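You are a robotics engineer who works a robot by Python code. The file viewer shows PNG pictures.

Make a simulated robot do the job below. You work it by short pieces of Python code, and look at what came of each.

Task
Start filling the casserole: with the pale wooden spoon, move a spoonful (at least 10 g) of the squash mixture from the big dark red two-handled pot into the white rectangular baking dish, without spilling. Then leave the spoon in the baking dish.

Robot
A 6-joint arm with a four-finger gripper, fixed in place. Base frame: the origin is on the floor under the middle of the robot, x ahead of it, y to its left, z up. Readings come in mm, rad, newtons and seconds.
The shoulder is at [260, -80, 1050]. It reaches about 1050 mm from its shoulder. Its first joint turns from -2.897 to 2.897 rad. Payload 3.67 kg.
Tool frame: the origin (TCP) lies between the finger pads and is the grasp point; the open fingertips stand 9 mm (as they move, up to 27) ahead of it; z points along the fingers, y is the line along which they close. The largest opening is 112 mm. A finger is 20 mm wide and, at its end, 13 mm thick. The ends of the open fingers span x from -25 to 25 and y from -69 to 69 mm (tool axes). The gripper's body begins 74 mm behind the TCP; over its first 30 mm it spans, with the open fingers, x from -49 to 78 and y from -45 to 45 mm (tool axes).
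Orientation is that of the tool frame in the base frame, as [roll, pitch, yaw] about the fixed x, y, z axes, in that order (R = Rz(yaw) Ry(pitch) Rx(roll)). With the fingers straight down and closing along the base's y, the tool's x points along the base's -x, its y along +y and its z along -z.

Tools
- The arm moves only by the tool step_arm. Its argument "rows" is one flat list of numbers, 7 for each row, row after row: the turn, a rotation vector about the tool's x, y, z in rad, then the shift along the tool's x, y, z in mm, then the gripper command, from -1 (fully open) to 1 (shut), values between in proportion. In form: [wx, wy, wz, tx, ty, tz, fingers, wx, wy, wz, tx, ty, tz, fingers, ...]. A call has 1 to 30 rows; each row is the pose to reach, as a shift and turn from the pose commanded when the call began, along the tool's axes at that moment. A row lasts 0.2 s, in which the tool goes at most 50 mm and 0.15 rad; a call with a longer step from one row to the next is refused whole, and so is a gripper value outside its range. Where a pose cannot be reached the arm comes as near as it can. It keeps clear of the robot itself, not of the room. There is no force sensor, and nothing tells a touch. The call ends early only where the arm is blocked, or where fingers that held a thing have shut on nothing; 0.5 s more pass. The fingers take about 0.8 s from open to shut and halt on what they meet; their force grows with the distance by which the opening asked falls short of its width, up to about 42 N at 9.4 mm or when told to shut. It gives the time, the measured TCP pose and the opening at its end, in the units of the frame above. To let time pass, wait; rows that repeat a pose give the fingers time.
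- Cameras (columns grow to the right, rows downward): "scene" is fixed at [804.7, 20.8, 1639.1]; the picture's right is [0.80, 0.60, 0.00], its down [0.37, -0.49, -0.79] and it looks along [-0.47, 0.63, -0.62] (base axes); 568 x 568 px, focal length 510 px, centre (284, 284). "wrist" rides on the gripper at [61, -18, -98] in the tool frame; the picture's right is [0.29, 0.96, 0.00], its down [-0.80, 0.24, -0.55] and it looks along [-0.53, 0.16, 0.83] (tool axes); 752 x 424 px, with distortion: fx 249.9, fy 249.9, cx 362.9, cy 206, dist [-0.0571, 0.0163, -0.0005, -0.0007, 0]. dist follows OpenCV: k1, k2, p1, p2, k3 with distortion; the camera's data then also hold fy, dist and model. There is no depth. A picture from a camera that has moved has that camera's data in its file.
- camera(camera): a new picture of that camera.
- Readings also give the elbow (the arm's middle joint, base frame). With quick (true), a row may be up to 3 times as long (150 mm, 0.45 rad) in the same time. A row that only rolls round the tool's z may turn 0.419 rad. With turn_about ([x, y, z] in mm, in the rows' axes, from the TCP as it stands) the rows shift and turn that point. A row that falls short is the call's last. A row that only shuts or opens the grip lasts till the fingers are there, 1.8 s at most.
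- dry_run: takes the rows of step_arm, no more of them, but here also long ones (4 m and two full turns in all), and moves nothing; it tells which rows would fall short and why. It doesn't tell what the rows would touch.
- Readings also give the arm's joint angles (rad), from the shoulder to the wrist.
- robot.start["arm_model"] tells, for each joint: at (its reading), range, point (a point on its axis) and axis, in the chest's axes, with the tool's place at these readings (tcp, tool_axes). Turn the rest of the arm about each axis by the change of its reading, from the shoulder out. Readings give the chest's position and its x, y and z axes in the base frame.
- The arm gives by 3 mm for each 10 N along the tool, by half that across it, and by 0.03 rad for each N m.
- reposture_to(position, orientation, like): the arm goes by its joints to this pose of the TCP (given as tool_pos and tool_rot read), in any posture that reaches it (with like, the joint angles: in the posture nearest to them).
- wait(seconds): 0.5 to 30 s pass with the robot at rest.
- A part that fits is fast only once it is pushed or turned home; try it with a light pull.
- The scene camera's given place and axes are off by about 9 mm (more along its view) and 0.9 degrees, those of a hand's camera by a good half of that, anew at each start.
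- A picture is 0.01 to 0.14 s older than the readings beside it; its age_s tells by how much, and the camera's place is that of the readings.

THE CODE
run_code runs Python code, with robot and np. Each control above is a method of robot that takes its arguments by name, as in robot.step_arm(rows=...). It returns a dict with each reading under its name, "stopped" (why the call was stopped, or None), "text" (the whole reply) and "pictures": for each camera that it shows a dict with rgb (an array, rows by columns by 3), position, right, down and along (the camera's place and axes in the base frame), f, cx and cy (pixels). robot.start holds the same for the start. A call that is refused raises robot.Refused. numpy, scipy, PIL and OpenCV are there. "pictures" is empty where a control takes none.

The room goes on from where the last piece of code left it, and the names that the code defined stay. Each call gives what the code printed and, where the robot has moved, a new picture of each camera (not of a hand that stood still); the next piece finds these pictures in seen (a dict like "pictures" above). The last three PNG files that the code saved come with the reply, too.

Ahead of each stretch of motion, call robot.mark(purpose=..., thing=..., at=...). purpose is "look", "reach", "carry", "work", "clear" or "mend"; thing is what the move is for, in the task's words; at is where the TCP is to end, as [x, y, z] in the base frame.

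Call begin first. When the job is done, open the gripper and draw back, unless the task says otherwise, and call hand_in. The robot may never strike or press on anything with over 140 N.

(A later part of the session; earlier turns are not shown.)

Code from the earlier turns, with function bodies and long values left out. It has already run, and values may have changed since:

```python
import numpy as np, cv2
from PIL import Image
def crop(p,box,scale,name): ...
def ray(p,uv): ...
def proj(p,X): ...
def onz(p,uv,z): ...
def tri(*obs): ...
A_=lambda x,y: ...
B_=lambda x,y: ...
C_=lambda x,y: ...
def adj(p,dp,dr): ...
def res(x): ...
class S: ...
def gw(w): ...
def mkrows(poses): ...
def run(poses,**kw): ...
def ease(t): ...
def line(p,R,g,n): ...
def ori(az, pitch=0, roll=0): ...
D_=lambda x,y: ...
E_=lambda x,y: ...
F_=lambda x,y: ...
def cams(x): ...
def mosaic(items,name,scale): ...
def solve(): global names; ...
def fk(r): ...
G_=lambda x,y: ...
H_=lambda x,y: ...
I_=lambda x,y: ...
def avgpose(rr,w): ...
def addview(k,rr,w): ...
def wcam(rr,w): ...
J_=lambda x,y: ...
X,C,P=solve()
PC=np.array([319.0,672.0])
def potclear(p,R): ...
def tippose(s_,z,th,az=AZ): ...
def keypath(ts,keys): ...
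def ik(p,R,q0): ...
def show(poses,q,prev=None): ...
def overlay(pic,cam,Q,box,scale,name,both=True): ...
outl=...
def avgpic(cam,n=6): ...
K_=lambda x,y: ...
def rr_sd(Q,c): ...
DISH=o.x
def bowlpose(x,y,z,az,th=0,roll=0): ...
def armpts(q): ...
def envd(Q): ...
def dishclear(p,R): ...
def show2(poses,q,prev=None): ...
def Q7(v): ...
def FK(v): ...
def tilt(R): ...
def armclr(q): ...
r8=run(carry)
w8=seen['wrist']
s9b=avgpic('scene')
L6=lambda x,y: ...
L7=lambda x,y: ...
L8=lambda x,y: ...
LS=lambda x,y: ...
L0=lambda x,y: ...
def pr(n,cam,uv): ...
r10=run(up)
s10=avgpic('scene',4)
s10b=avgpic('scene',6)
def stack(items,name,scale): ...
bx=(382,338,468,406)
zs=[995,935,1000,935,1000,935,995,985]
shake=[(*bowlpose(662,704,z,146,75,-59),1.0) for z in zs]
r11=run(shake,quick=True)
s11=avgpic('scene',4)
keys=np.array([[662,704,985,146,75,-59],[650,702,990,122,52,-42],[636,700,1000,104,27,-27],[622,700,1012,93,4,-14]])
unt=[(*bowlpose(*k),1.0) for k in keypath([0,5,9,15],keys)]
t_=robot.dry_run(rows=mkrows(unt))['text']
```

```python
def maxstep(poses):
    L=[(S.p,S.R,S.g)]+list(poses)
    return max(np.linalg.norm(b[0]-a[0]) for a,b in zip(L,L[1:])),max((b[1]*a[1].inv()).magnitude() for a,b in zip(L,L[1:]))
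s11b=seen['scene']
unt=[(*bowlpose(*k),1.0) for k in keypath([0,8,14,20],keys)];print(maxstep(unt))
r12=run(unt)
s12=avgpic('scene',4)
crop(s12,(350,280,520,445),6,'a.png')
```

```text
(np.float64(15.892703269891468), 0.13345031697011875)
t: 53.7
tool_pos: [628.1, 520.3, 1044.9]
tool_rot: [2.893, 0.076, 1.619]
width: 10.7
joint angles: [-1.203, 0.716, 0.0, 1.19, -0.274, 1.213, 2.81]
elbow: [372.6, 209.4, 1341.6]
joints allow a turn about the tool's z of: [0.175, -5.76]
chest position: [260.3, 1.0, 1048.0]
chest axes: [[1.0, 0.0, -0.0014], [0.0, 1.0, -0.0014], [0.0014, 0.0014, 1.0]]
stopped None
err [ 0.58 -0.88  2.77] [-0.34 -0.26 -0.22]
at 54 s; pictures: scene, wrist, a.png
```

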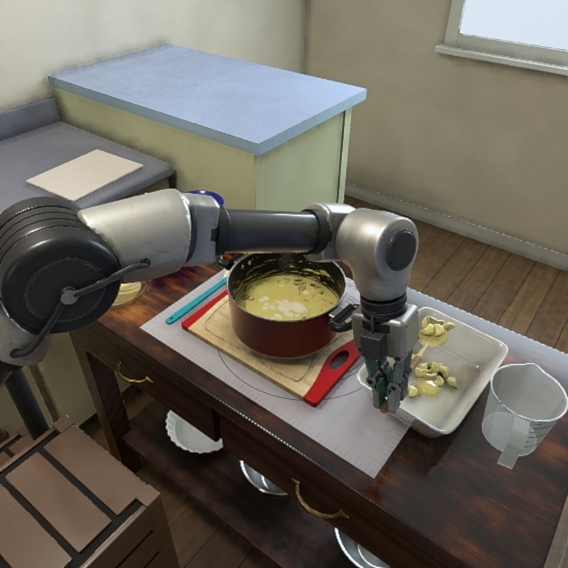

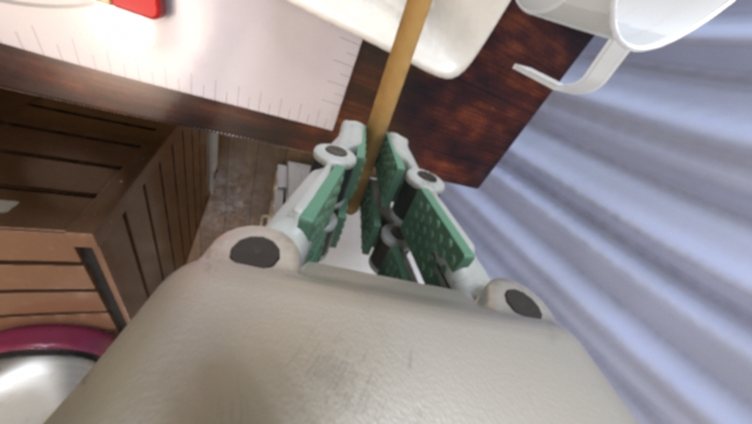

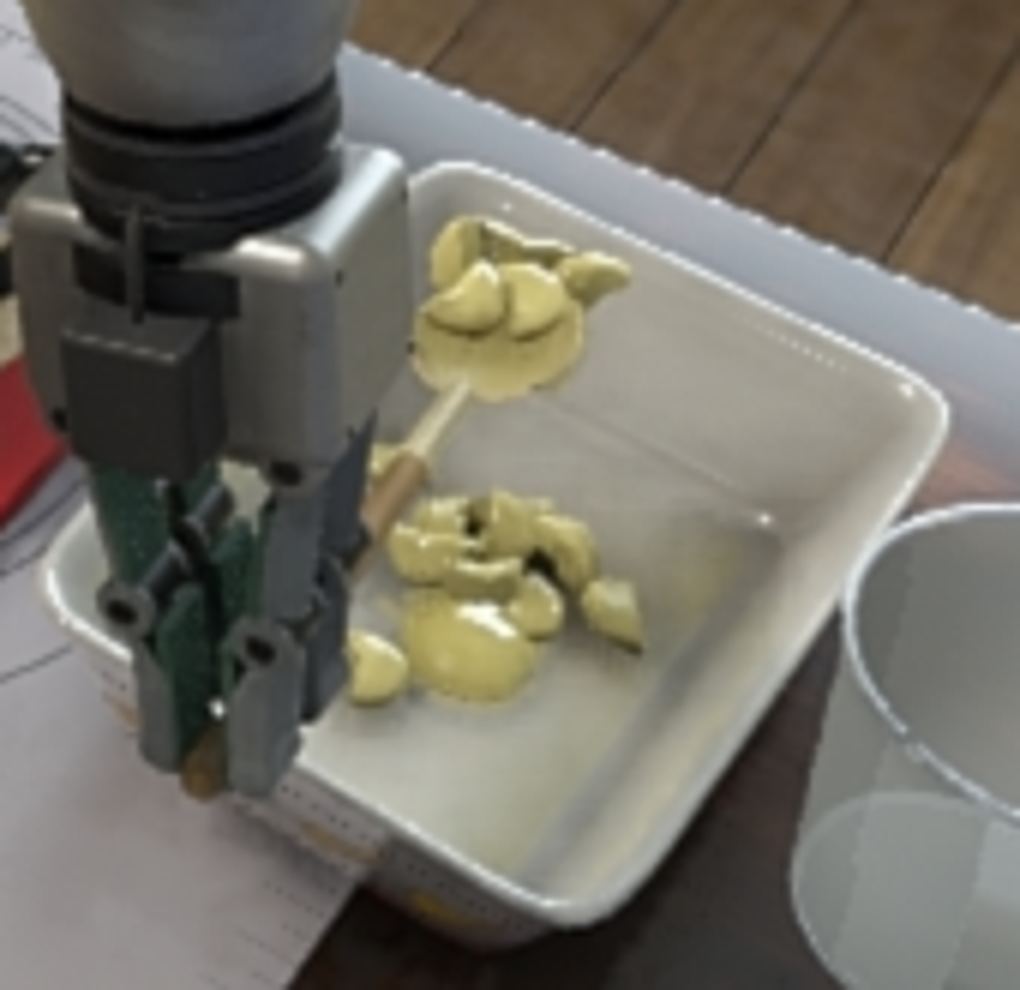

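```python
w12=seen['wrist'];p12,R12=avgpose(r12,w12)
M_=lambda x,y:(350+x/6-.5,295+y/6-.5);N_=lambda x,y:(350+x/6-.5,280+y/6-.5)
for q in[M_(265,505),M_(338,475),M_(395,372),M_(378,578),N_(420,555),N_(440,515),N_(505,520),N_(565,545),N_(485,575),N_(535,605),N_(612,610)]: print(onz(C['s'],q,884))
print('pool',[onz(C['s'],N_(*q),879) for q in((405,630),(540,665),(480,702),(450,595))])
s12b=avgpic('scene',6)
overlay(s12b,C['s'],p12+R12.apply(outl),(370,305,470,420),5,'a.png')
# dish near rim from the wrist pictures
c12=wcam(r12,w12);c8=wcam(r8,w8)
a=DISH[4];ex=np.array([np.cos(a),np.sin(a)]);ey=np.array([-np.sin(a),np.cos(a)])
Q=np.array([[*(DISH[:2]+ex*t-ey*DISH[3]),DISH[6]] for t in np.linspace(-70,70,15)]+[[*(DISH[:2]+ex*DISH[2]+ey*t),DISH[6]] for t in np.linspace(-110,0,12)])
overlay(w8,c8,Q,(290,0,590,120),4,'b.png',False);overlay(w12,c12,Q,(270,0,570,120),4,'c.png',False)
```

```text
[577.66 675.7  884.  ]
[590.65 701.51 884.  ]
[585.29 754.62 884.  ]
[619.98 670.44 884.  ]
[610.05 721.65 884.  ]
[607.71 741.75 884.  ]
[625.79 752.74 884.  ]
[646.06 754.45 884.  ]
[630.6  726.55 884.  ]
[648.75 724.54 884.  ]
[669.31 737.57 884.  ]
pool [array([618.8 , 694.11, 879.  ]), array([659.21, 706.94, 879.  ]), array([650.29, 681.69, 879.  ]), array([624.03, 716.38, 879.  ])]
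at 56 s; pictures: a.png, b.png, c.png
```

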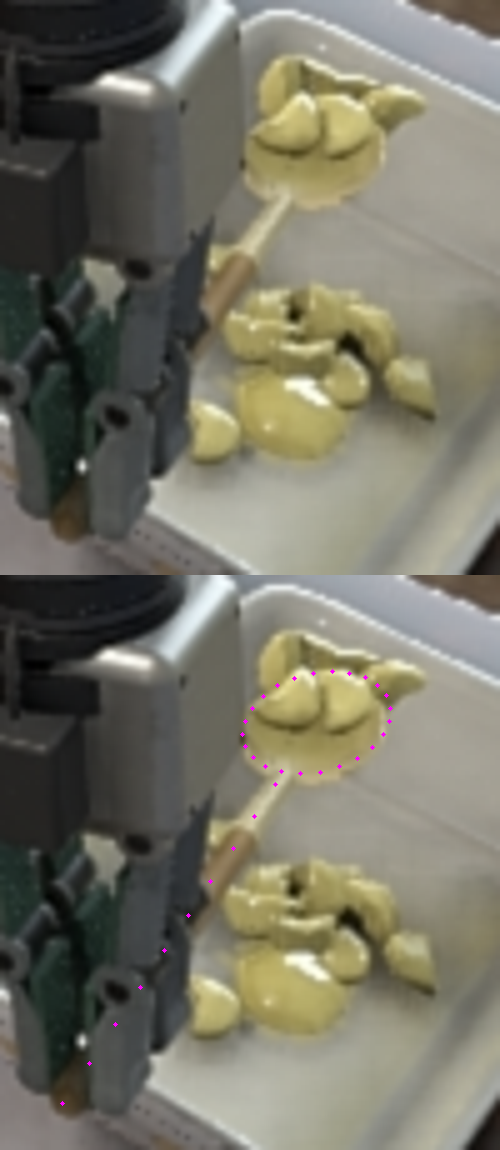

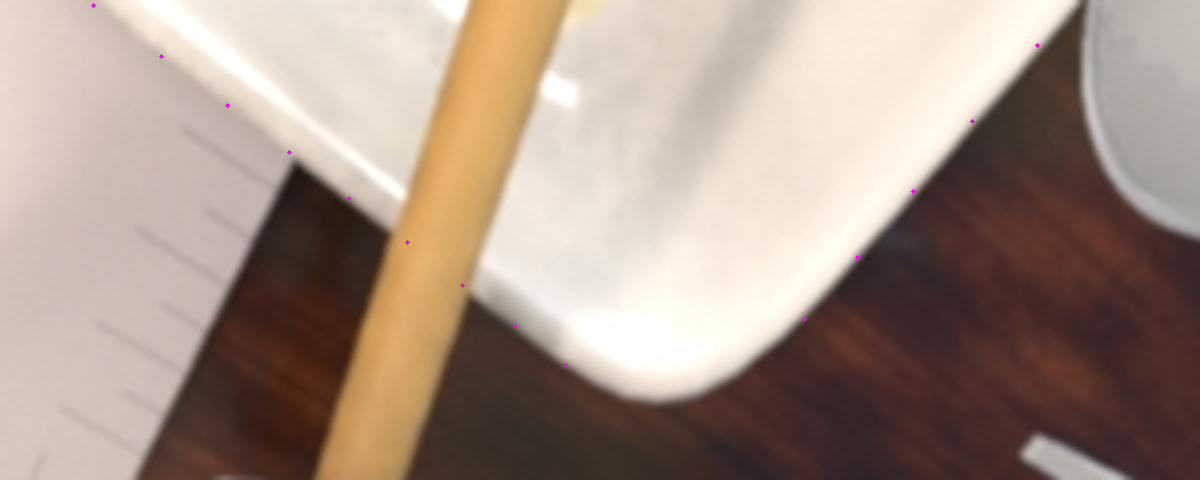

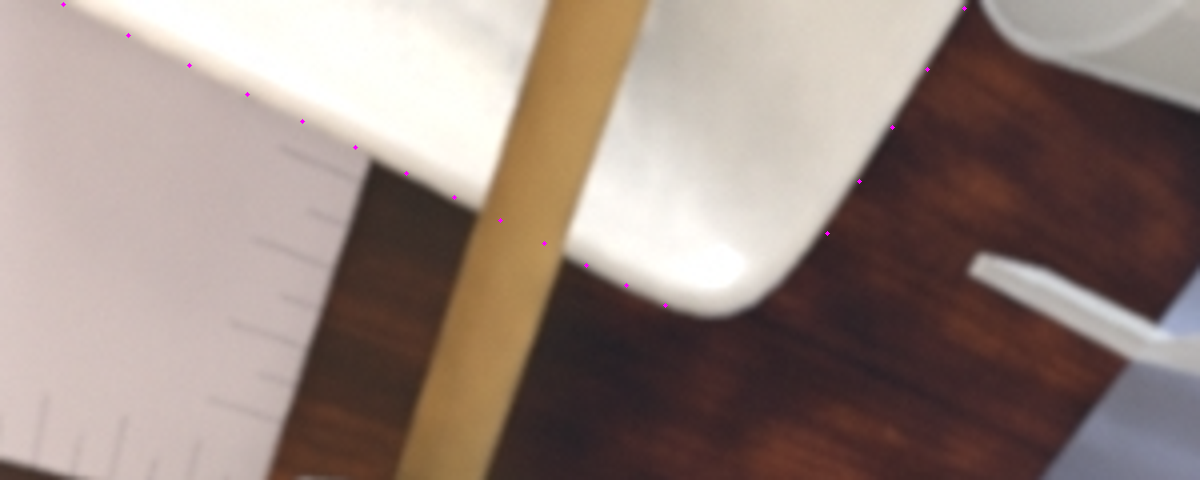

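```python
keys=np.array([[622,700,1012,93,4,-14],[646,700,935,106,18,-22],[649,700,903,108,20.5,-23]])
lay=[(*bowlpose(*k),1.0) for k in keypath([0,6,12],keys)]
q=show2(lay,r12['joint angles'])
print(robot.dry_run(rows=mkrows(lay))['text'])
```

```text
[ 632.  522. 1040.] b [ 624.  700. 1007.] tilt 15 step 5 0.025 pot 159 dish [ 81.  67.  74. 996.] arm 199 189 124 q [-1.2   0.73  0.    1.18 -0.29  1.21  2.79] 0.0
[ 642.  524. 1036.] b [628. 700. 995.] tilt 18 step 12 0.063 pot 159 dish [ 75.  60.  68. 983.] arm 188 178 122 q [-1.2   0.76  0.    1.16 -0.32  1.22  2.76] 0.0
[ 656.  527. 1029.] b [633. 700. 979.] tilt 21 step 16 0.085 pot 159 dish [ 71.  51.  61. 966.] arm 173 163 119 q [-1.2   0.8   0.    1.13 -0.38  1.24  2.71] 0.0
[ 670.  531. 1021.] b [639. 700. 962.] tilt 24 step 16 0.089 pot 160 dish [ 67.  41.  51. 948.] arm 156 146 112 q [-1.2   0.83  0.    1.1  -0.44  1.24  2.67] 0.0
[ 680.  536. 1013.] b [644. 700. 946.] tilt 27 step 14 0.074 pot 162 dish [ 56.  32.  43. 931.] arm 140 130 101 q [-1.2   0.86  0.    1.08 -0.49  1.24  2.63] 0.0
[ 686.  538. 1007.] b [646. 700. 935.] tilt 28 step 9 0.041 pot 163 dish [ 49.  25.  36. 920.] arm 129 119 92 q [-1.2   0.88  0.    1.07 -0.52  1.23  2.62] 0.0
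[ 688.  539. 1001.] b [647. 700. 927.] tilt 29 step 6 0.017 pot 163 dish [ 45.  19.  31. 912.] arm 121 111 86 q [-1.2   0.89  0.    1.07 -0.54  1.23  2.62] 0.0
[690. 540. 995.] b [648. 700. 920.] tilt 29 step 6 0.015 pot 163 dish [ 41.  14.  27. 904.] arm 114 104 80 q [-1.2   0.9   0.    1.08 -0.55  1.22  2.61] 0.0
[691. 541. 990.] b [648. 700. 913.] tilt 30 step 6 0.012 pot 163 dish [ 38.   9.  23. 897.] arm 108 98 74 q [-1.2   0.91  0.    1.08 -0.56  1.21  2.61] 0.0
[692. 542. 986.] b [649. 700. 908.] tilt 30 step 5 0.009 pot 164 dish [ 35.   5.  21. 892.] arm 102 92 69 q [-1.2   0.92  0.    1.08 -0.57  1.21  2.61] 0.0
[693. 543. 983.] b [649. 700. 904.] tilt 30 step 3 0.006 pot 164 dish [ 33.   2.  18. 888.] arm 99 89 66 q [-1.2   0.92  0.    1.08 -0.57  1.2   2.61] 0.0
[693. 543. 982.] b [649. 700. 903.] tilt 30 step 1 0.002 pot 164 dish [ 33.   1.  17. 887.] arm 98 88 65 q [-1.2   0.92  0.    1.08 -0.57  1.2   2.61] 0.0
every row is in reach
at 59 s; pictures: scene, wrist
```

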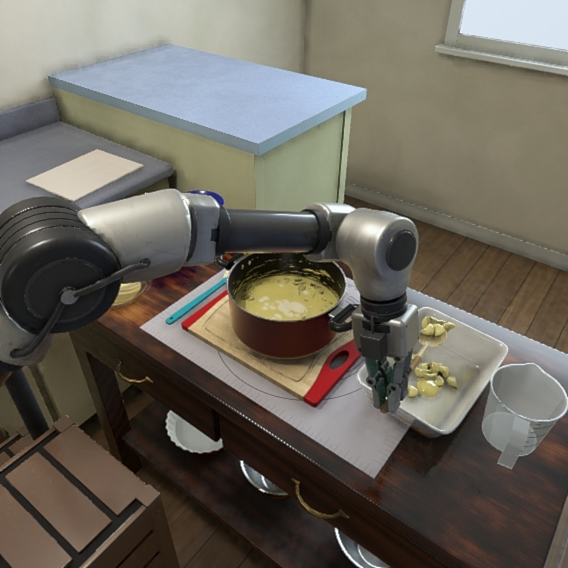

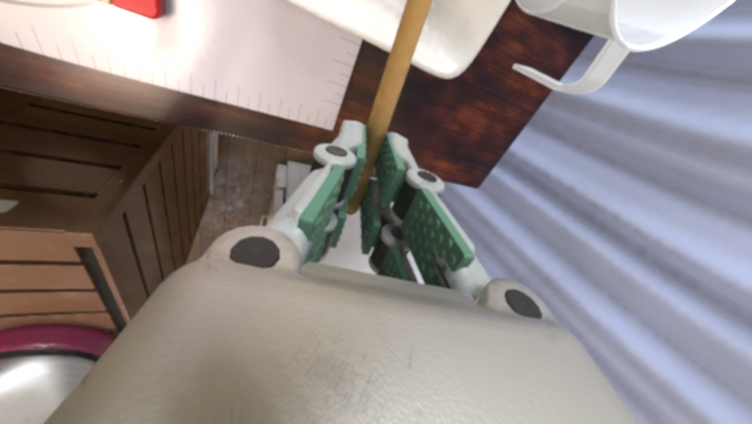

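```python
keys=np.array([[622,700,1012,93,4,-14],[646,700,935,106,18,-22],[649,700,901,108,21.2,-23]])
lay=[(*bowlpose(*k),1.0) for k in keypath([0,6,12],keys)]
robot.mark(purpose='carry',thing='pale wooden spoon into the baking dish',at=[float(v) for v in lay[-1][0]])
r13=run(lay)
s13=avgpic('scene',4)
crop(s13,(350,300,520,465),6,'a.png')
```

```text
t: 61.5
tool_pos: [692.7, 544.2, 985.1]
tool_rot: [2.741, 0.359, 1.883]
width: 10.7
joint angles: [-1.203, 0.922, 0.0, 1.07, -0.572, 1.215, 2.609]
elbow: [389.9, 257.5, 1274.8]
joints allow a turn about the tool's z of: [0.349, -5.585]
chest position: [260.4, 1.1, 1048.0]
chest axes: [[1.0, 0.0, -0.0014], [0.0, 1.0, -0.0016], [0.0014, 0.0016, 1.0]]
stopped None
err [-0.21  0.54  3.19] [ 0.59  0.24 -0.13]
at 62 s; pictures: scene, wrist, a.png
```

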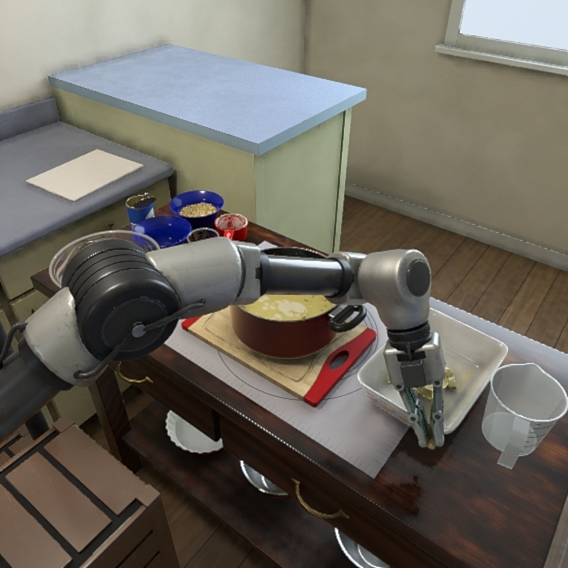

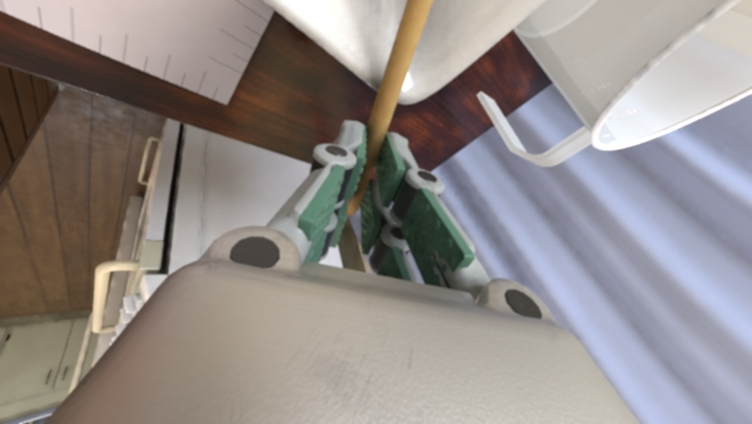

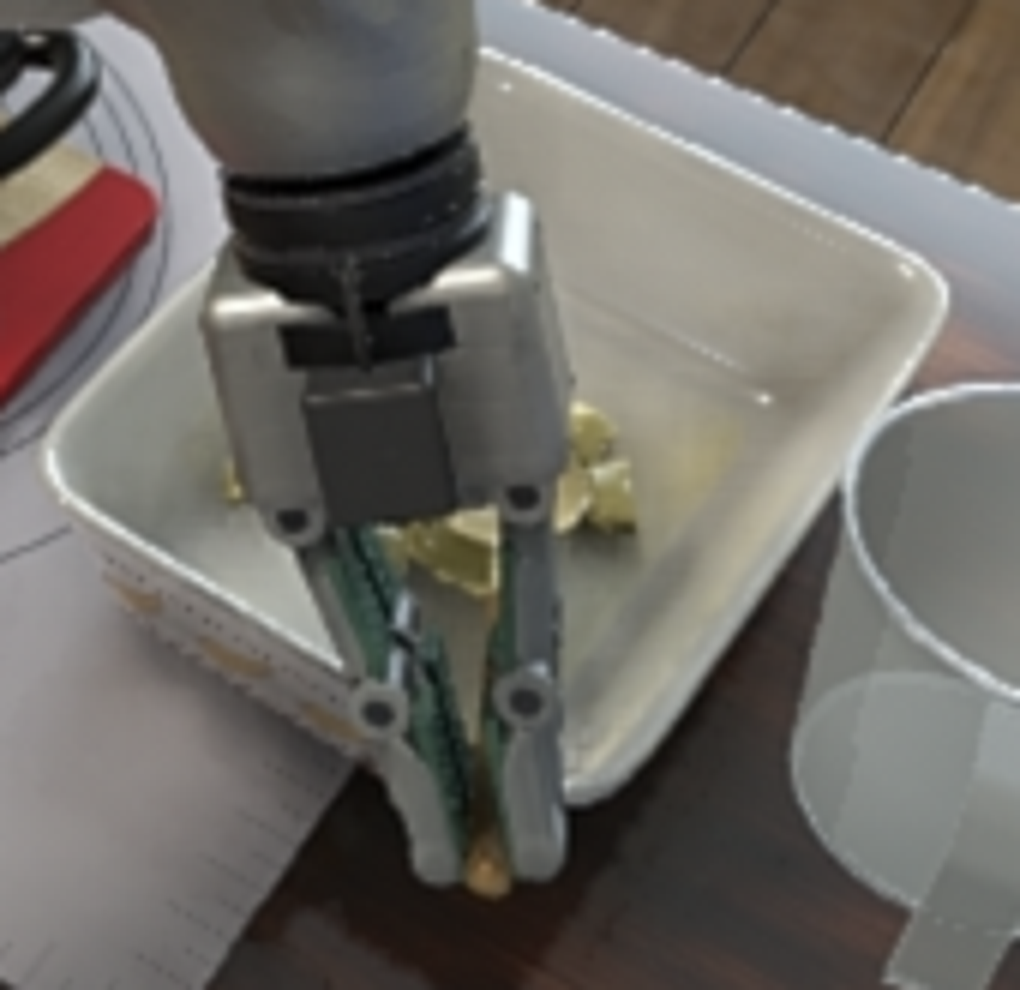

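```python
w13=seen['wrist']
p0,R0=S.p.copy(),S.R
back=p0+R0.apply([0,0,-45])
keys=np.array([[*p0,108,21.2,-23],[*back,108,20,-22],[610,535,1090,120,10,-16]])
rel=[(p0,R0,gw(16)),(p0,R0,gw(40))]+[(k[:3],ori(*k[3:]),gw(44)) for k in keypath([0,4,9],keys)]
print(maxstep(rel))
robot.mark(purpose='clear',thing='pale wooden spoon',at=[610,535,1090])
r14=run(rel)
s14=avgpic('scene',4)
crop(s14,(350,300,520,465),6,'a.png')
```

```text
(np.float64(24.82309465446748), 0.07894724444725472)
t: 65.1
tool_pos: [609.8, 534.3, 1091.4]
tool_rot: [2.861, 0.172, 2.098]
width: 43.7
joint angles: [-1.251, 0.653, 0.0, 1.201, -0.339, 1.203, 2.381]
elbow: [350.2, 194.8, 1362.8]
joints allow a turn about the tool's z of: [0.524, -5.236]
chest position: [260.3, 0.9, 1048.0]
chest axes: [[1.0, 0.0001, -0.0013], [-0.0001, 1.0, -0.0013], [0.0013, 0.0013, 1.0]]
stopped None
err [-0.2 -0.7  1.4] [0.16 0.01 0.22]
at 65 s; pictures: scene, wrist, a.png
```

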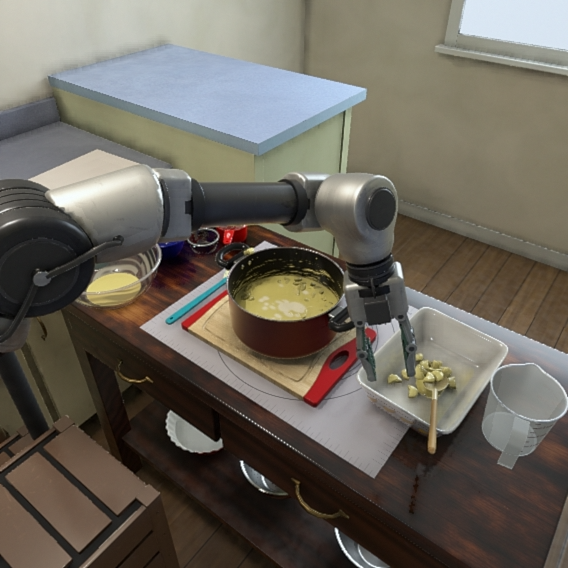

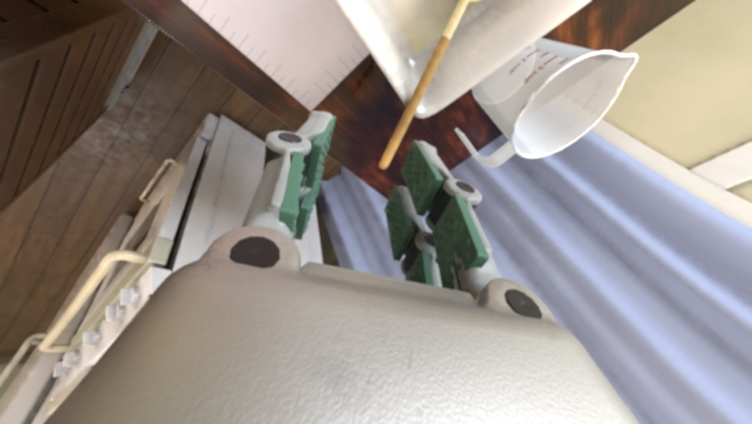

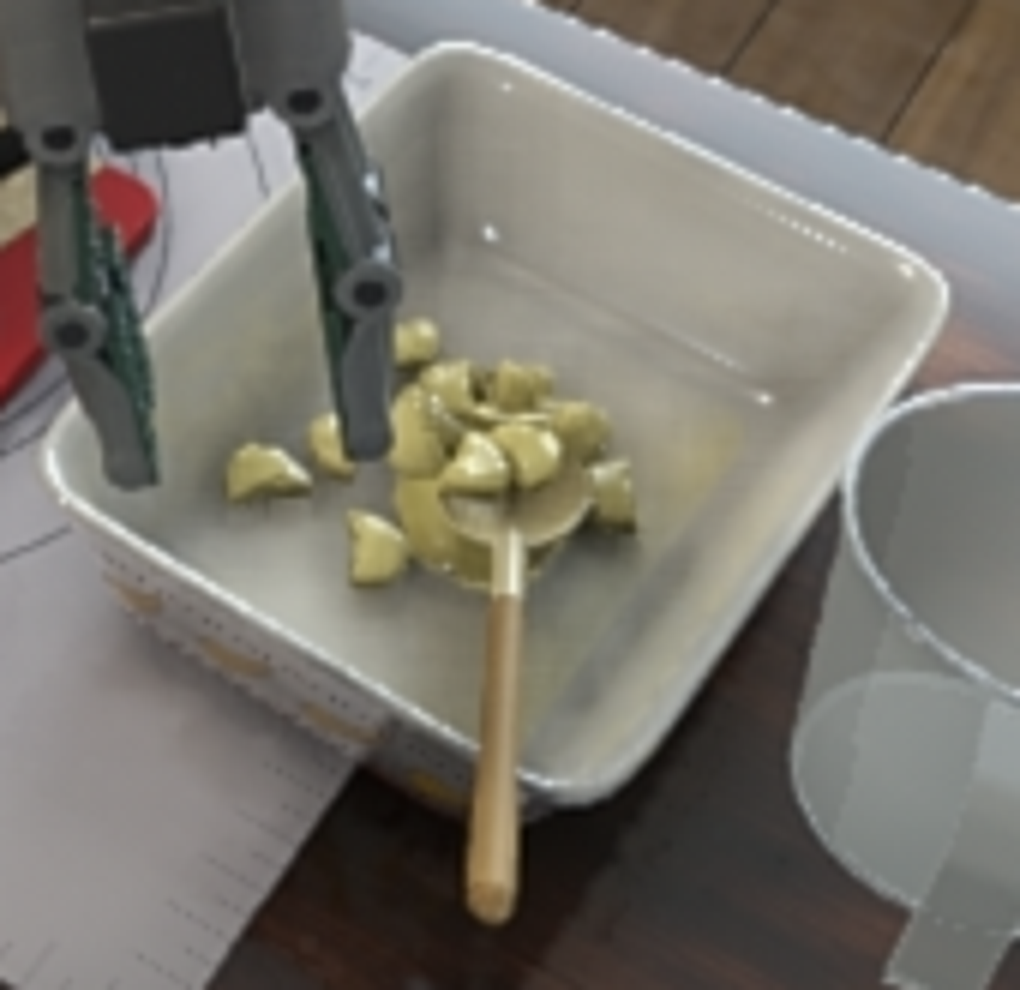

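```python
w14=seen['wrist']
hov=line([215,682,1095],ori(176,0,-12),gw(44),14);print(maxstep(hov))
q=r14['joint angles']
for p,R,g in hov[3::5]+[(np.array([203,700,1031.]),ori(176,0,-8),0)]:
    q,c=ik(p,R,q);print(q,c)
t_=robot.dry_run(rows=mkrows(hov))['text'];print(t_);assert t_.startswith('every')
robot.mark(purpose='mend',thing='chunk of squash mixture left on the pot rim',at=[203,700,1031])
r15=run(hov)
w15=avgpic('wrist',4);s15=avgpic('scene',4)
crop(w15,(290,30,480,200),6,'a.png')
```

```text
(np.float64(44.853088284785684), 0.10512060757786237)
[-1.36  0.63  0.    1.24 -0.29  1.17  2.29] 2.487750641369335e-25
[-1.61  0.67  0.    1.11 -0.14  1.18  2.  ] 2.64630435708125e-26
[-1.74  0.8   0.    0.86 -0.05  1.28  1.82] 3.3905459639760346e-26
[-1.74  0.94  0.    0.74 -0.04  1.32  1.82] 6.477518698856713e-26
every row is in reach
t: 70.9
tool_pos: [213.7, 683.3, 1099.1]
tool_rot: [2.93, 0.005, 3.073]
width: 43.7
joint angles: [-1.742, 0.796, 0.0, 0.857, -0.058, 1.283, 1.82]
elbow: [205.6, 245.9, 1318.2]
joints allow a turn about the tool's z of: [1.047, -4.712]
chest position: [259.9, 1.2, 1048.1]
chest axes: [[1.0, 0.0, -0.0009], [0.0, 1.0, -0.0016], [0.0009, 0.0016, 1.0]]
stopped None
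err [-1.3  1.3  4.1] [ 0.1  -0.29  0.07]
at 71 s; pictures: scene, wrist, a.png
```

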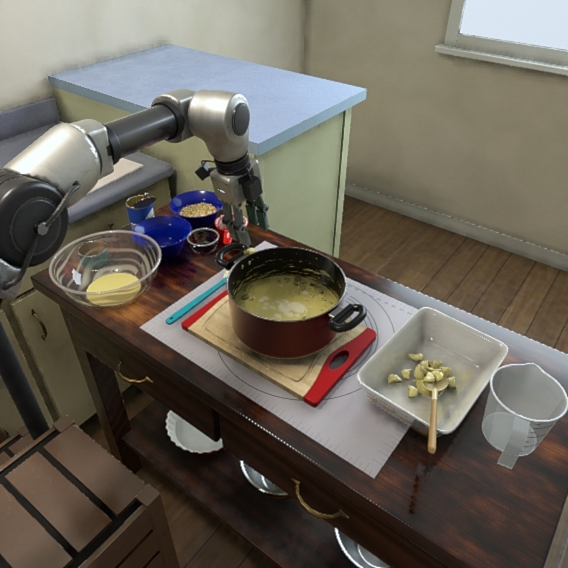

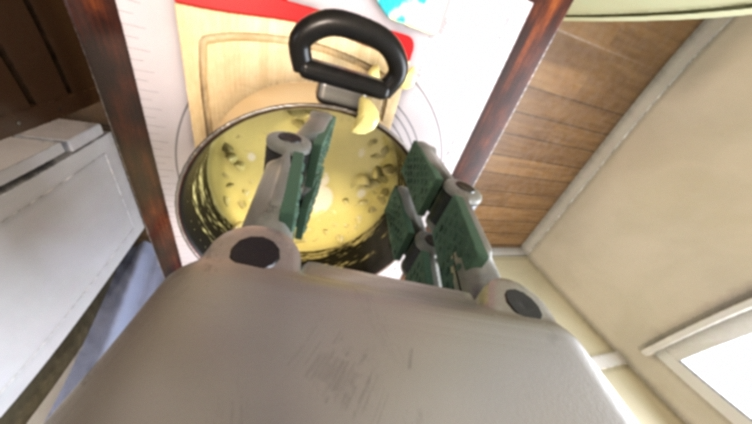

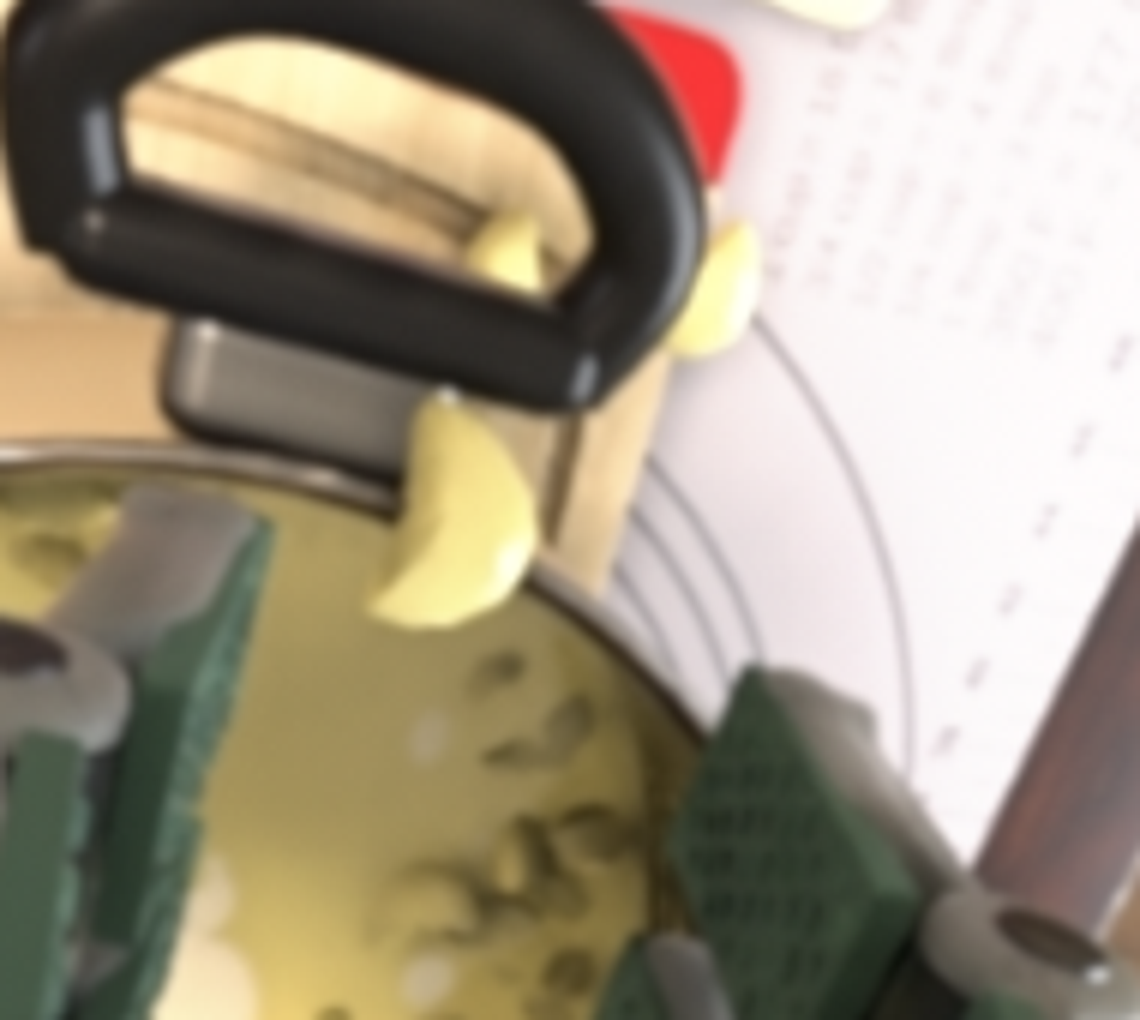

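```python
c15=wcam(r15,w15);p15,R15=avgpose(r15,w15)
O_=lambda x,y:(290+x/6-.5,30+y/6-.5)
print(p15,c15['position'])
print('rim chunk',tri((c15,O_(470,520)),(C['s'],(248.5,251))))
for q in((440,392),(370,605),(440,628),(538,530),(405,500)): print(onz(c15,O_(*q),1012))
print('rim',[np.linalg.norm(onz(c15,O_(*q),1005.6)[:2]-PC) for q in((20,455),(300,475),(580,597),(700,720))])
for q in((505,262),(525,215),(470,265),(543,290)): print('A',onz(c15,O_(*q),892))
for q in((715,295),(748,222),(672,345),(720,350)): print('B',onz(c15,O_(*q),880),onz(c15,O_(*q),890))
print('board edge',[onz(c15,O_(*q),886.4) for q in((722,190),(668,360),(605,590),(742,80))])
crop(w15,(150,0,560,200),3.5,'a.png')
crop(w15,(345,45,435,145),11,'b.png')
# pot edge and the hidden ground, drawn into the picture
g=np.array([[x,y,880] for x in np.arange(100,460,20) for y in np.arange(700,940,20)],float)
overlay(w15,c15,g,(250,0,560,280),3,'c.png',False)
```

```text
[ 212.85  681.56 1099.01] [ 148.68  644.45 1201.2 ]
rim chunk (array([ 198.81,  699.77, 1011.09]), [1.5, 1.5])
[ 184.85  693.32 1012.  ]
[ 212.53  690.22 1012.  ]
[ 214.17  700.25 1012.  ]
[ 199.18  710.12 1012.  ]
[ 198.4   691.87 1012.  ]
rim [np.float64(119.50307177944318), np.float64(119.95070915739493), np.float64(120.43239127791813), np.float64(119.58067322398038)]
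A [182.12 731.37 892.  ]
A [173.42 733.12 892.  ]
A [184.01 724.74 892.  ]
A [185.44 740.13 892.  ]
B [180.35 780.4  880.  ] [179.36 776.17 890.  ]
B [165.8  782.74 880.  ] [165.26 778.44 890.  ]
B [191.56 774.29 880.  ] [190.22 770.24 890.  ]
B [190.4  785.16 880.  ] [189.1  780.78 890.  ]
board edge [array([161.21, 772.68, 886.4 ]), array([193.67, 771.78, 886.4 ]), array([243.13, 772.76, 886.4 ]), array([142.57, 770.28, 886.4 ])]
at 71 s; pictures: a.png, b.png, c.png
```

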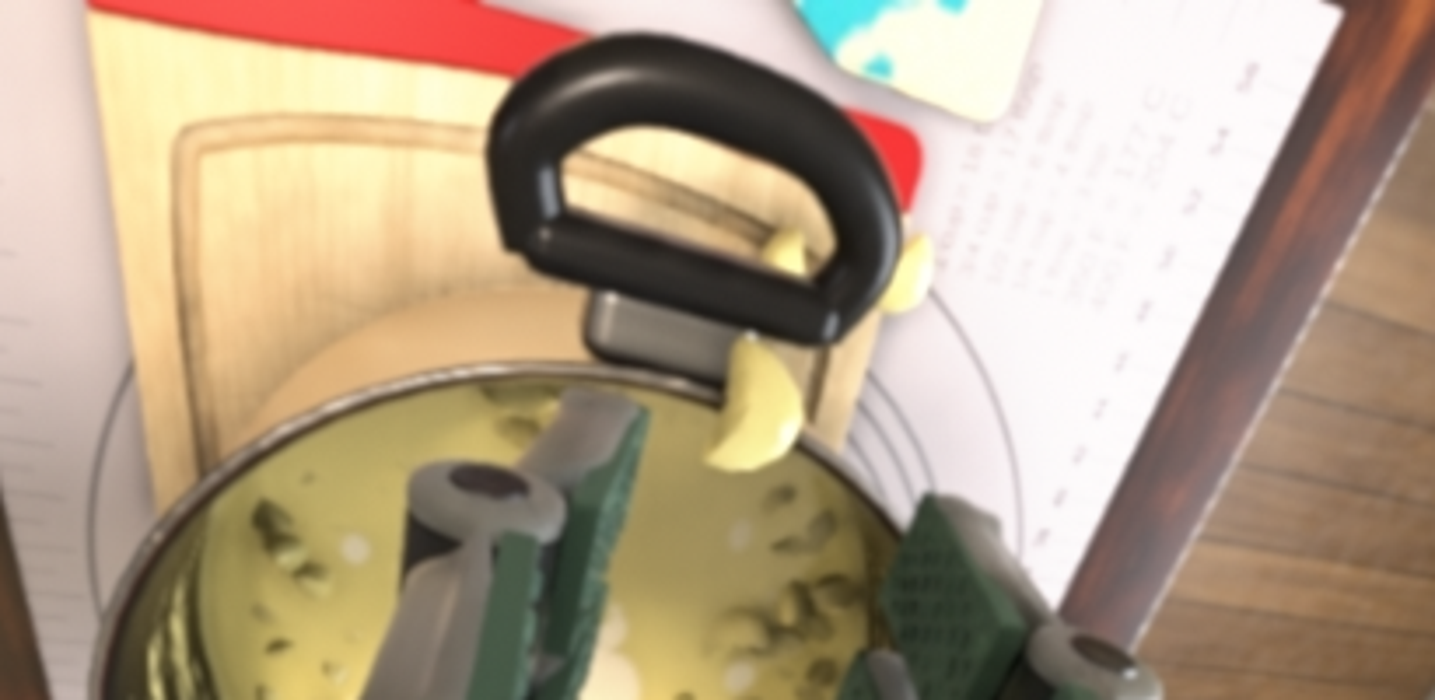

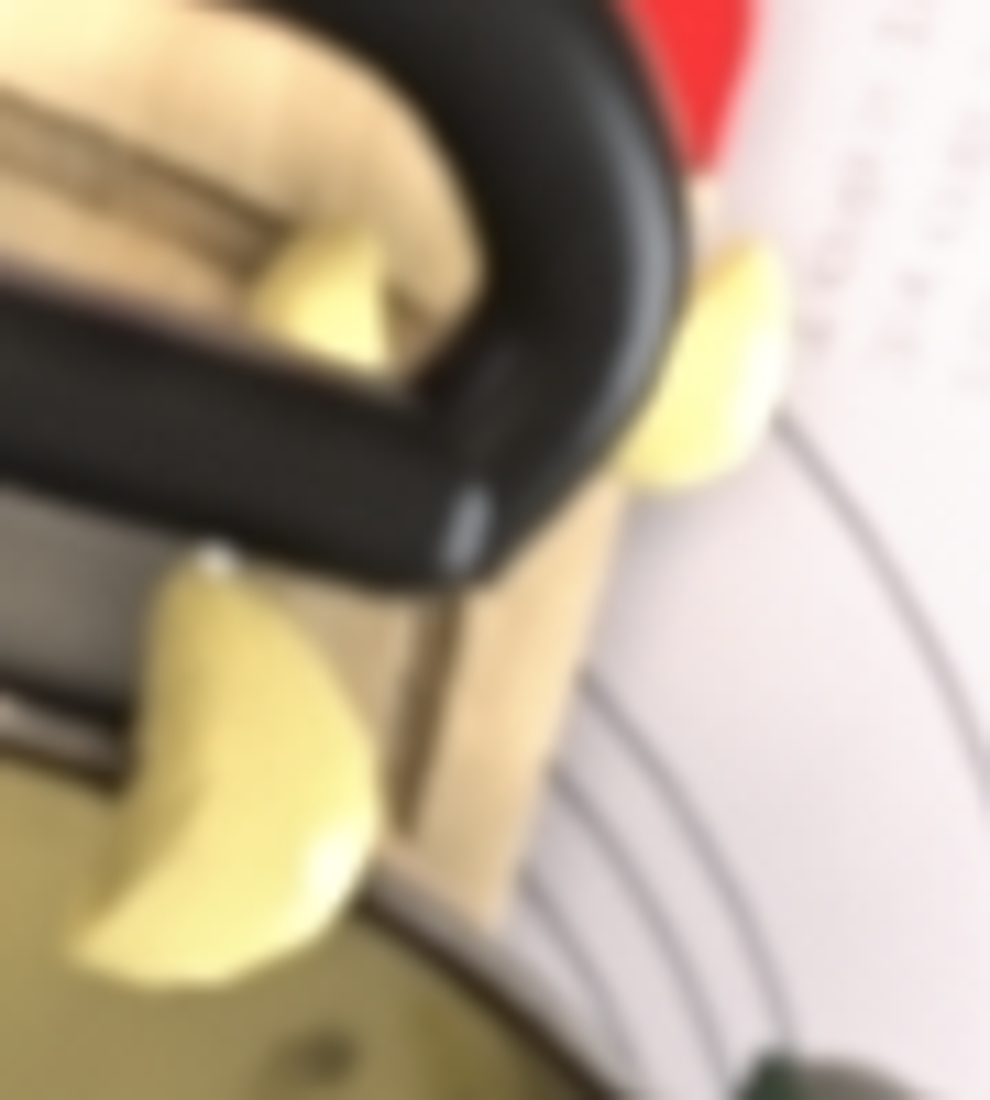

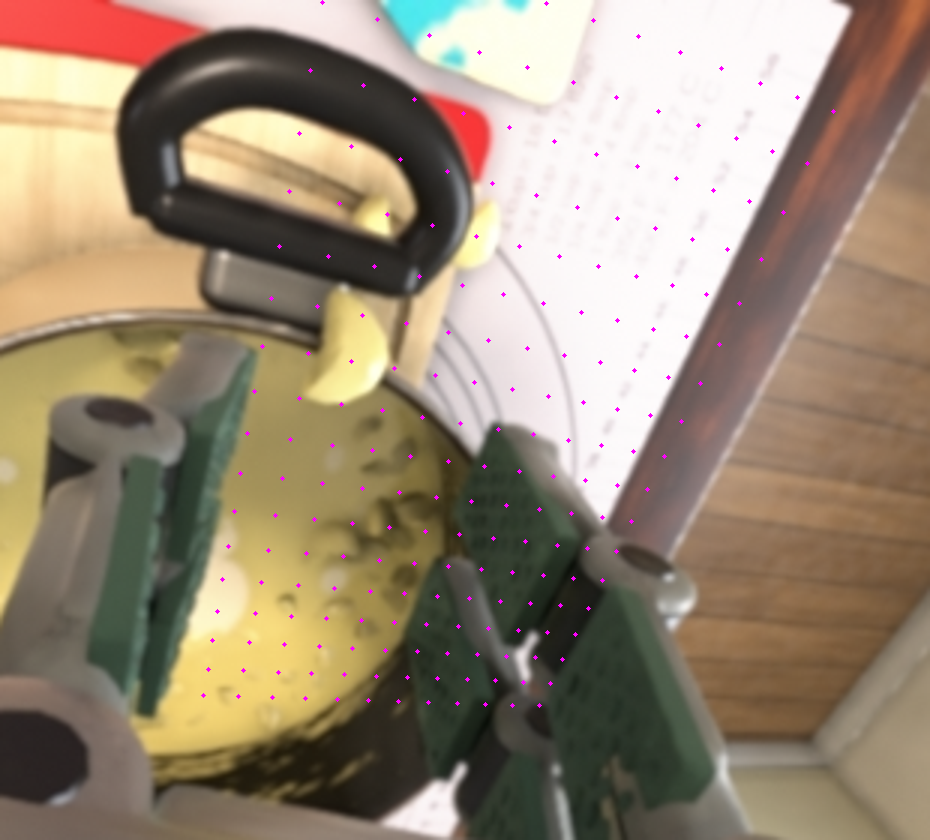

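```python
pr_=np.array([215.5,698,1033.3]);Rr=ori(176,0,-5)
seg=line(pr_,Rr,gw(31),6)
print(ik(pr_,Rr,r15['joint angles']))
t_=robot.dry_run(rows=mkrows(seg))['text'];print(t_);assert t_.startswith('every')
robot.mark(purpose='mend',thing='chunk of squash mixture on the pot rim',at=[214,698,1037])
r16=run(seg)
w16=avgpic('wrist',4);s16=avgpic('scene',4)
crop(w16,(280,20,490,220),5,'a.png');crop(s16,(205,205,295,285),11,'b.png')
c16=wcam(r16,w16);p16,R16=avgpose(r16,w16);print(p16)
```

```text
(array([-1.72,  0.99,  0.  ,  0.63, -0.02,  1.43,  1.8 ]), np.float64(3.5288113413875285e-26))
every row is in reach
t: 75.3
tool_pos: [213.8, 697.8, 1034.2]
tool_rot: [3.054, 0.001, 3.073]
width: 31.0
joint angles: [-1.726, 0.983, 0.0, 0.642, -0.019, 1.429, 1.798]
elbow: [202.8, 290.3, 1251.1]
joints allow a turn about the tool's z of: [1.222, -4.712]
chest position: [259.9, 1.3, 1048.1]
chest axes: [[1.0, 0.0, -0.0009], [0.0, 1.0, -0.0018], [0.0009, 0.0018, 1.0]]
stopped None
err [-1.7 -0.2  0.9] [ 0.01 -0.06  0.07]
[ 213.81  696.48 1035.2 ]
at 76 s; pictures: scene, wrist, a.png, b.png
```

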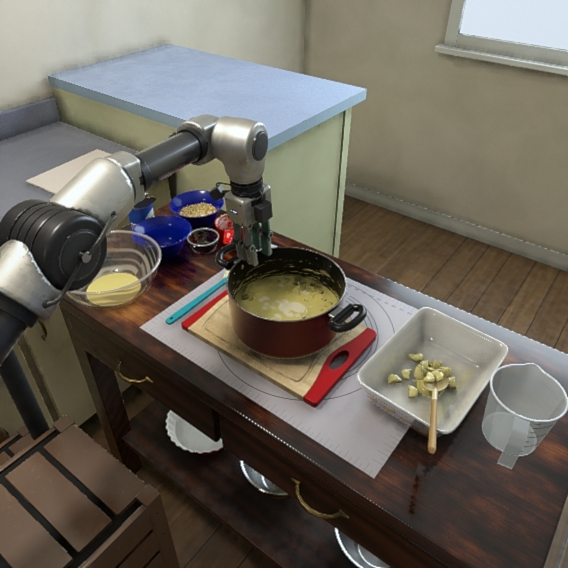

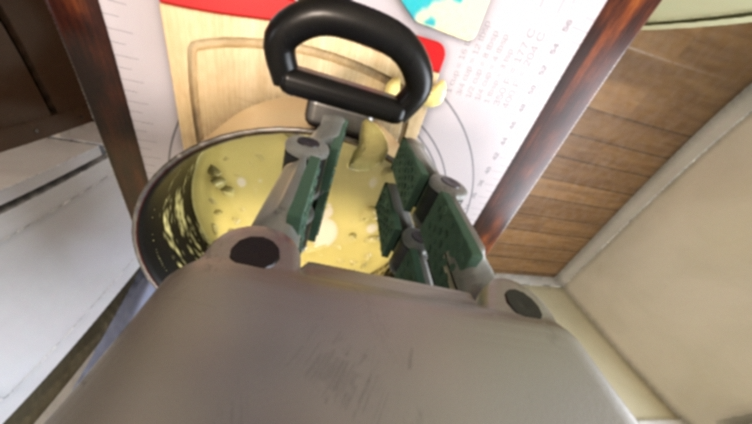

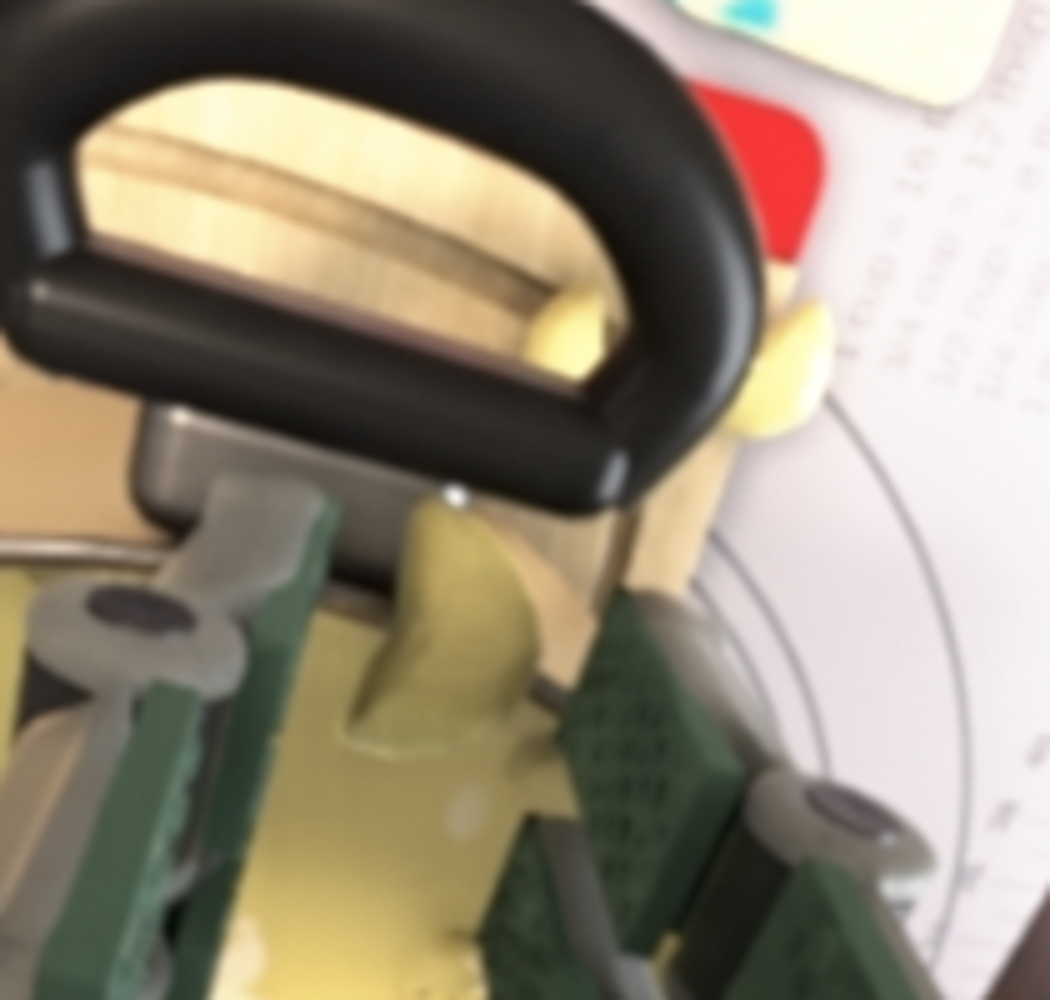

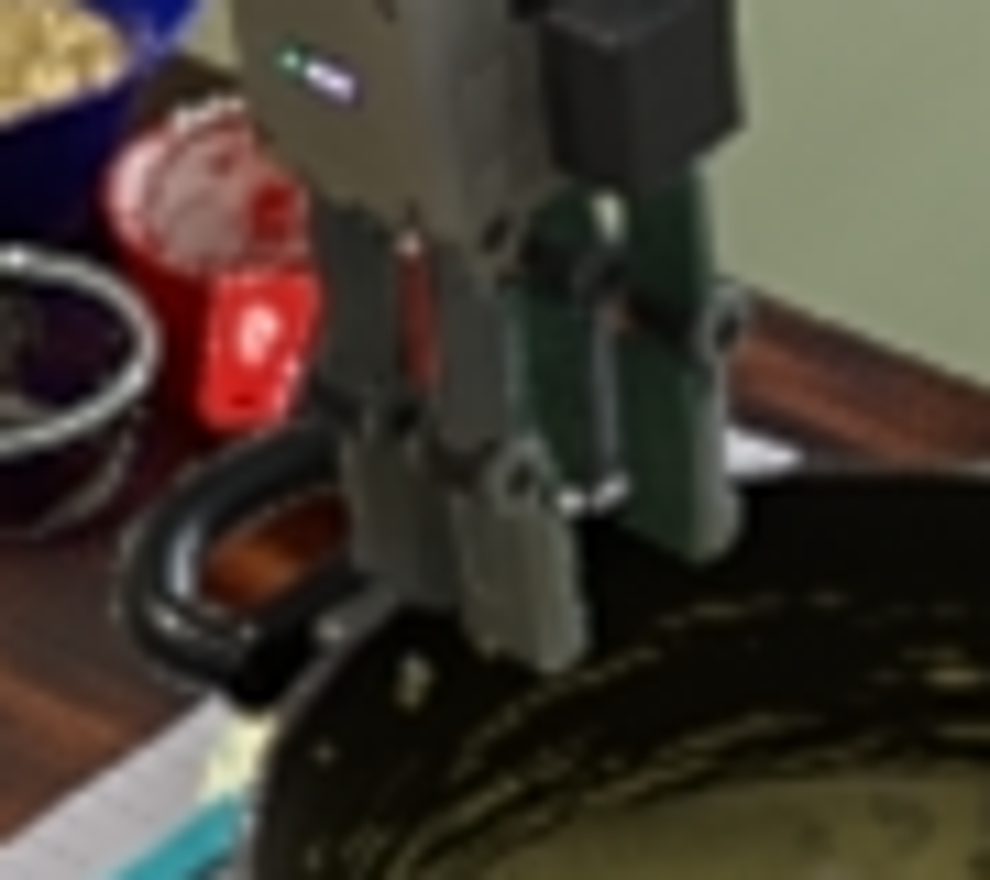

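```python
g13=gw(13)
pc_=pr_+[0,1.5,0.5]
keys=np.array([[*pc_,176,0,-5],[222,698,1043,176,0,-5.5],[268,686,1036,176,0,-7]])
seg=[(pc_,Rr,gw(22)),(pc_,Rr,g13)]+[(k[:3],ori(*k[3:]),g13) for k in keypath([0,2,6],keys)]
robot.mark(purpose='mend',thing='put the chunk from the rim back into the pot',at=[268,686,1036])
r17=run(seg)
w17=avgpic('wrist',4)
crop(w17,(270,0,510,220),4.5,'a.png')
```

```text
t: 77.8
tool_pos: [266.2, 685.5, 1038.5]
tool_rot: [3.023, -0.001, 3.073]
width: 13.3
joint angles: [-1.66, 0.885, 0.0, 0.827, -0.021, 1.309, 1.733]
elbow: [227.9, 272.8, 1288.9]
joints allow a turn about the tool's z of: [1.222, -4.712]
chest position: [259.9, 1.4, 1048.1]
chest axes: [[1.0, 0.0001, -0.001], [-0.0001, 1.0, -0.0017], [0.001, 0.0017, 1.0]]
stopped None
err [-1.8 -0.5  2.5] [-0.2   0.07  0.07]
at 78 s; pictures: scene, wrist, a.png
```

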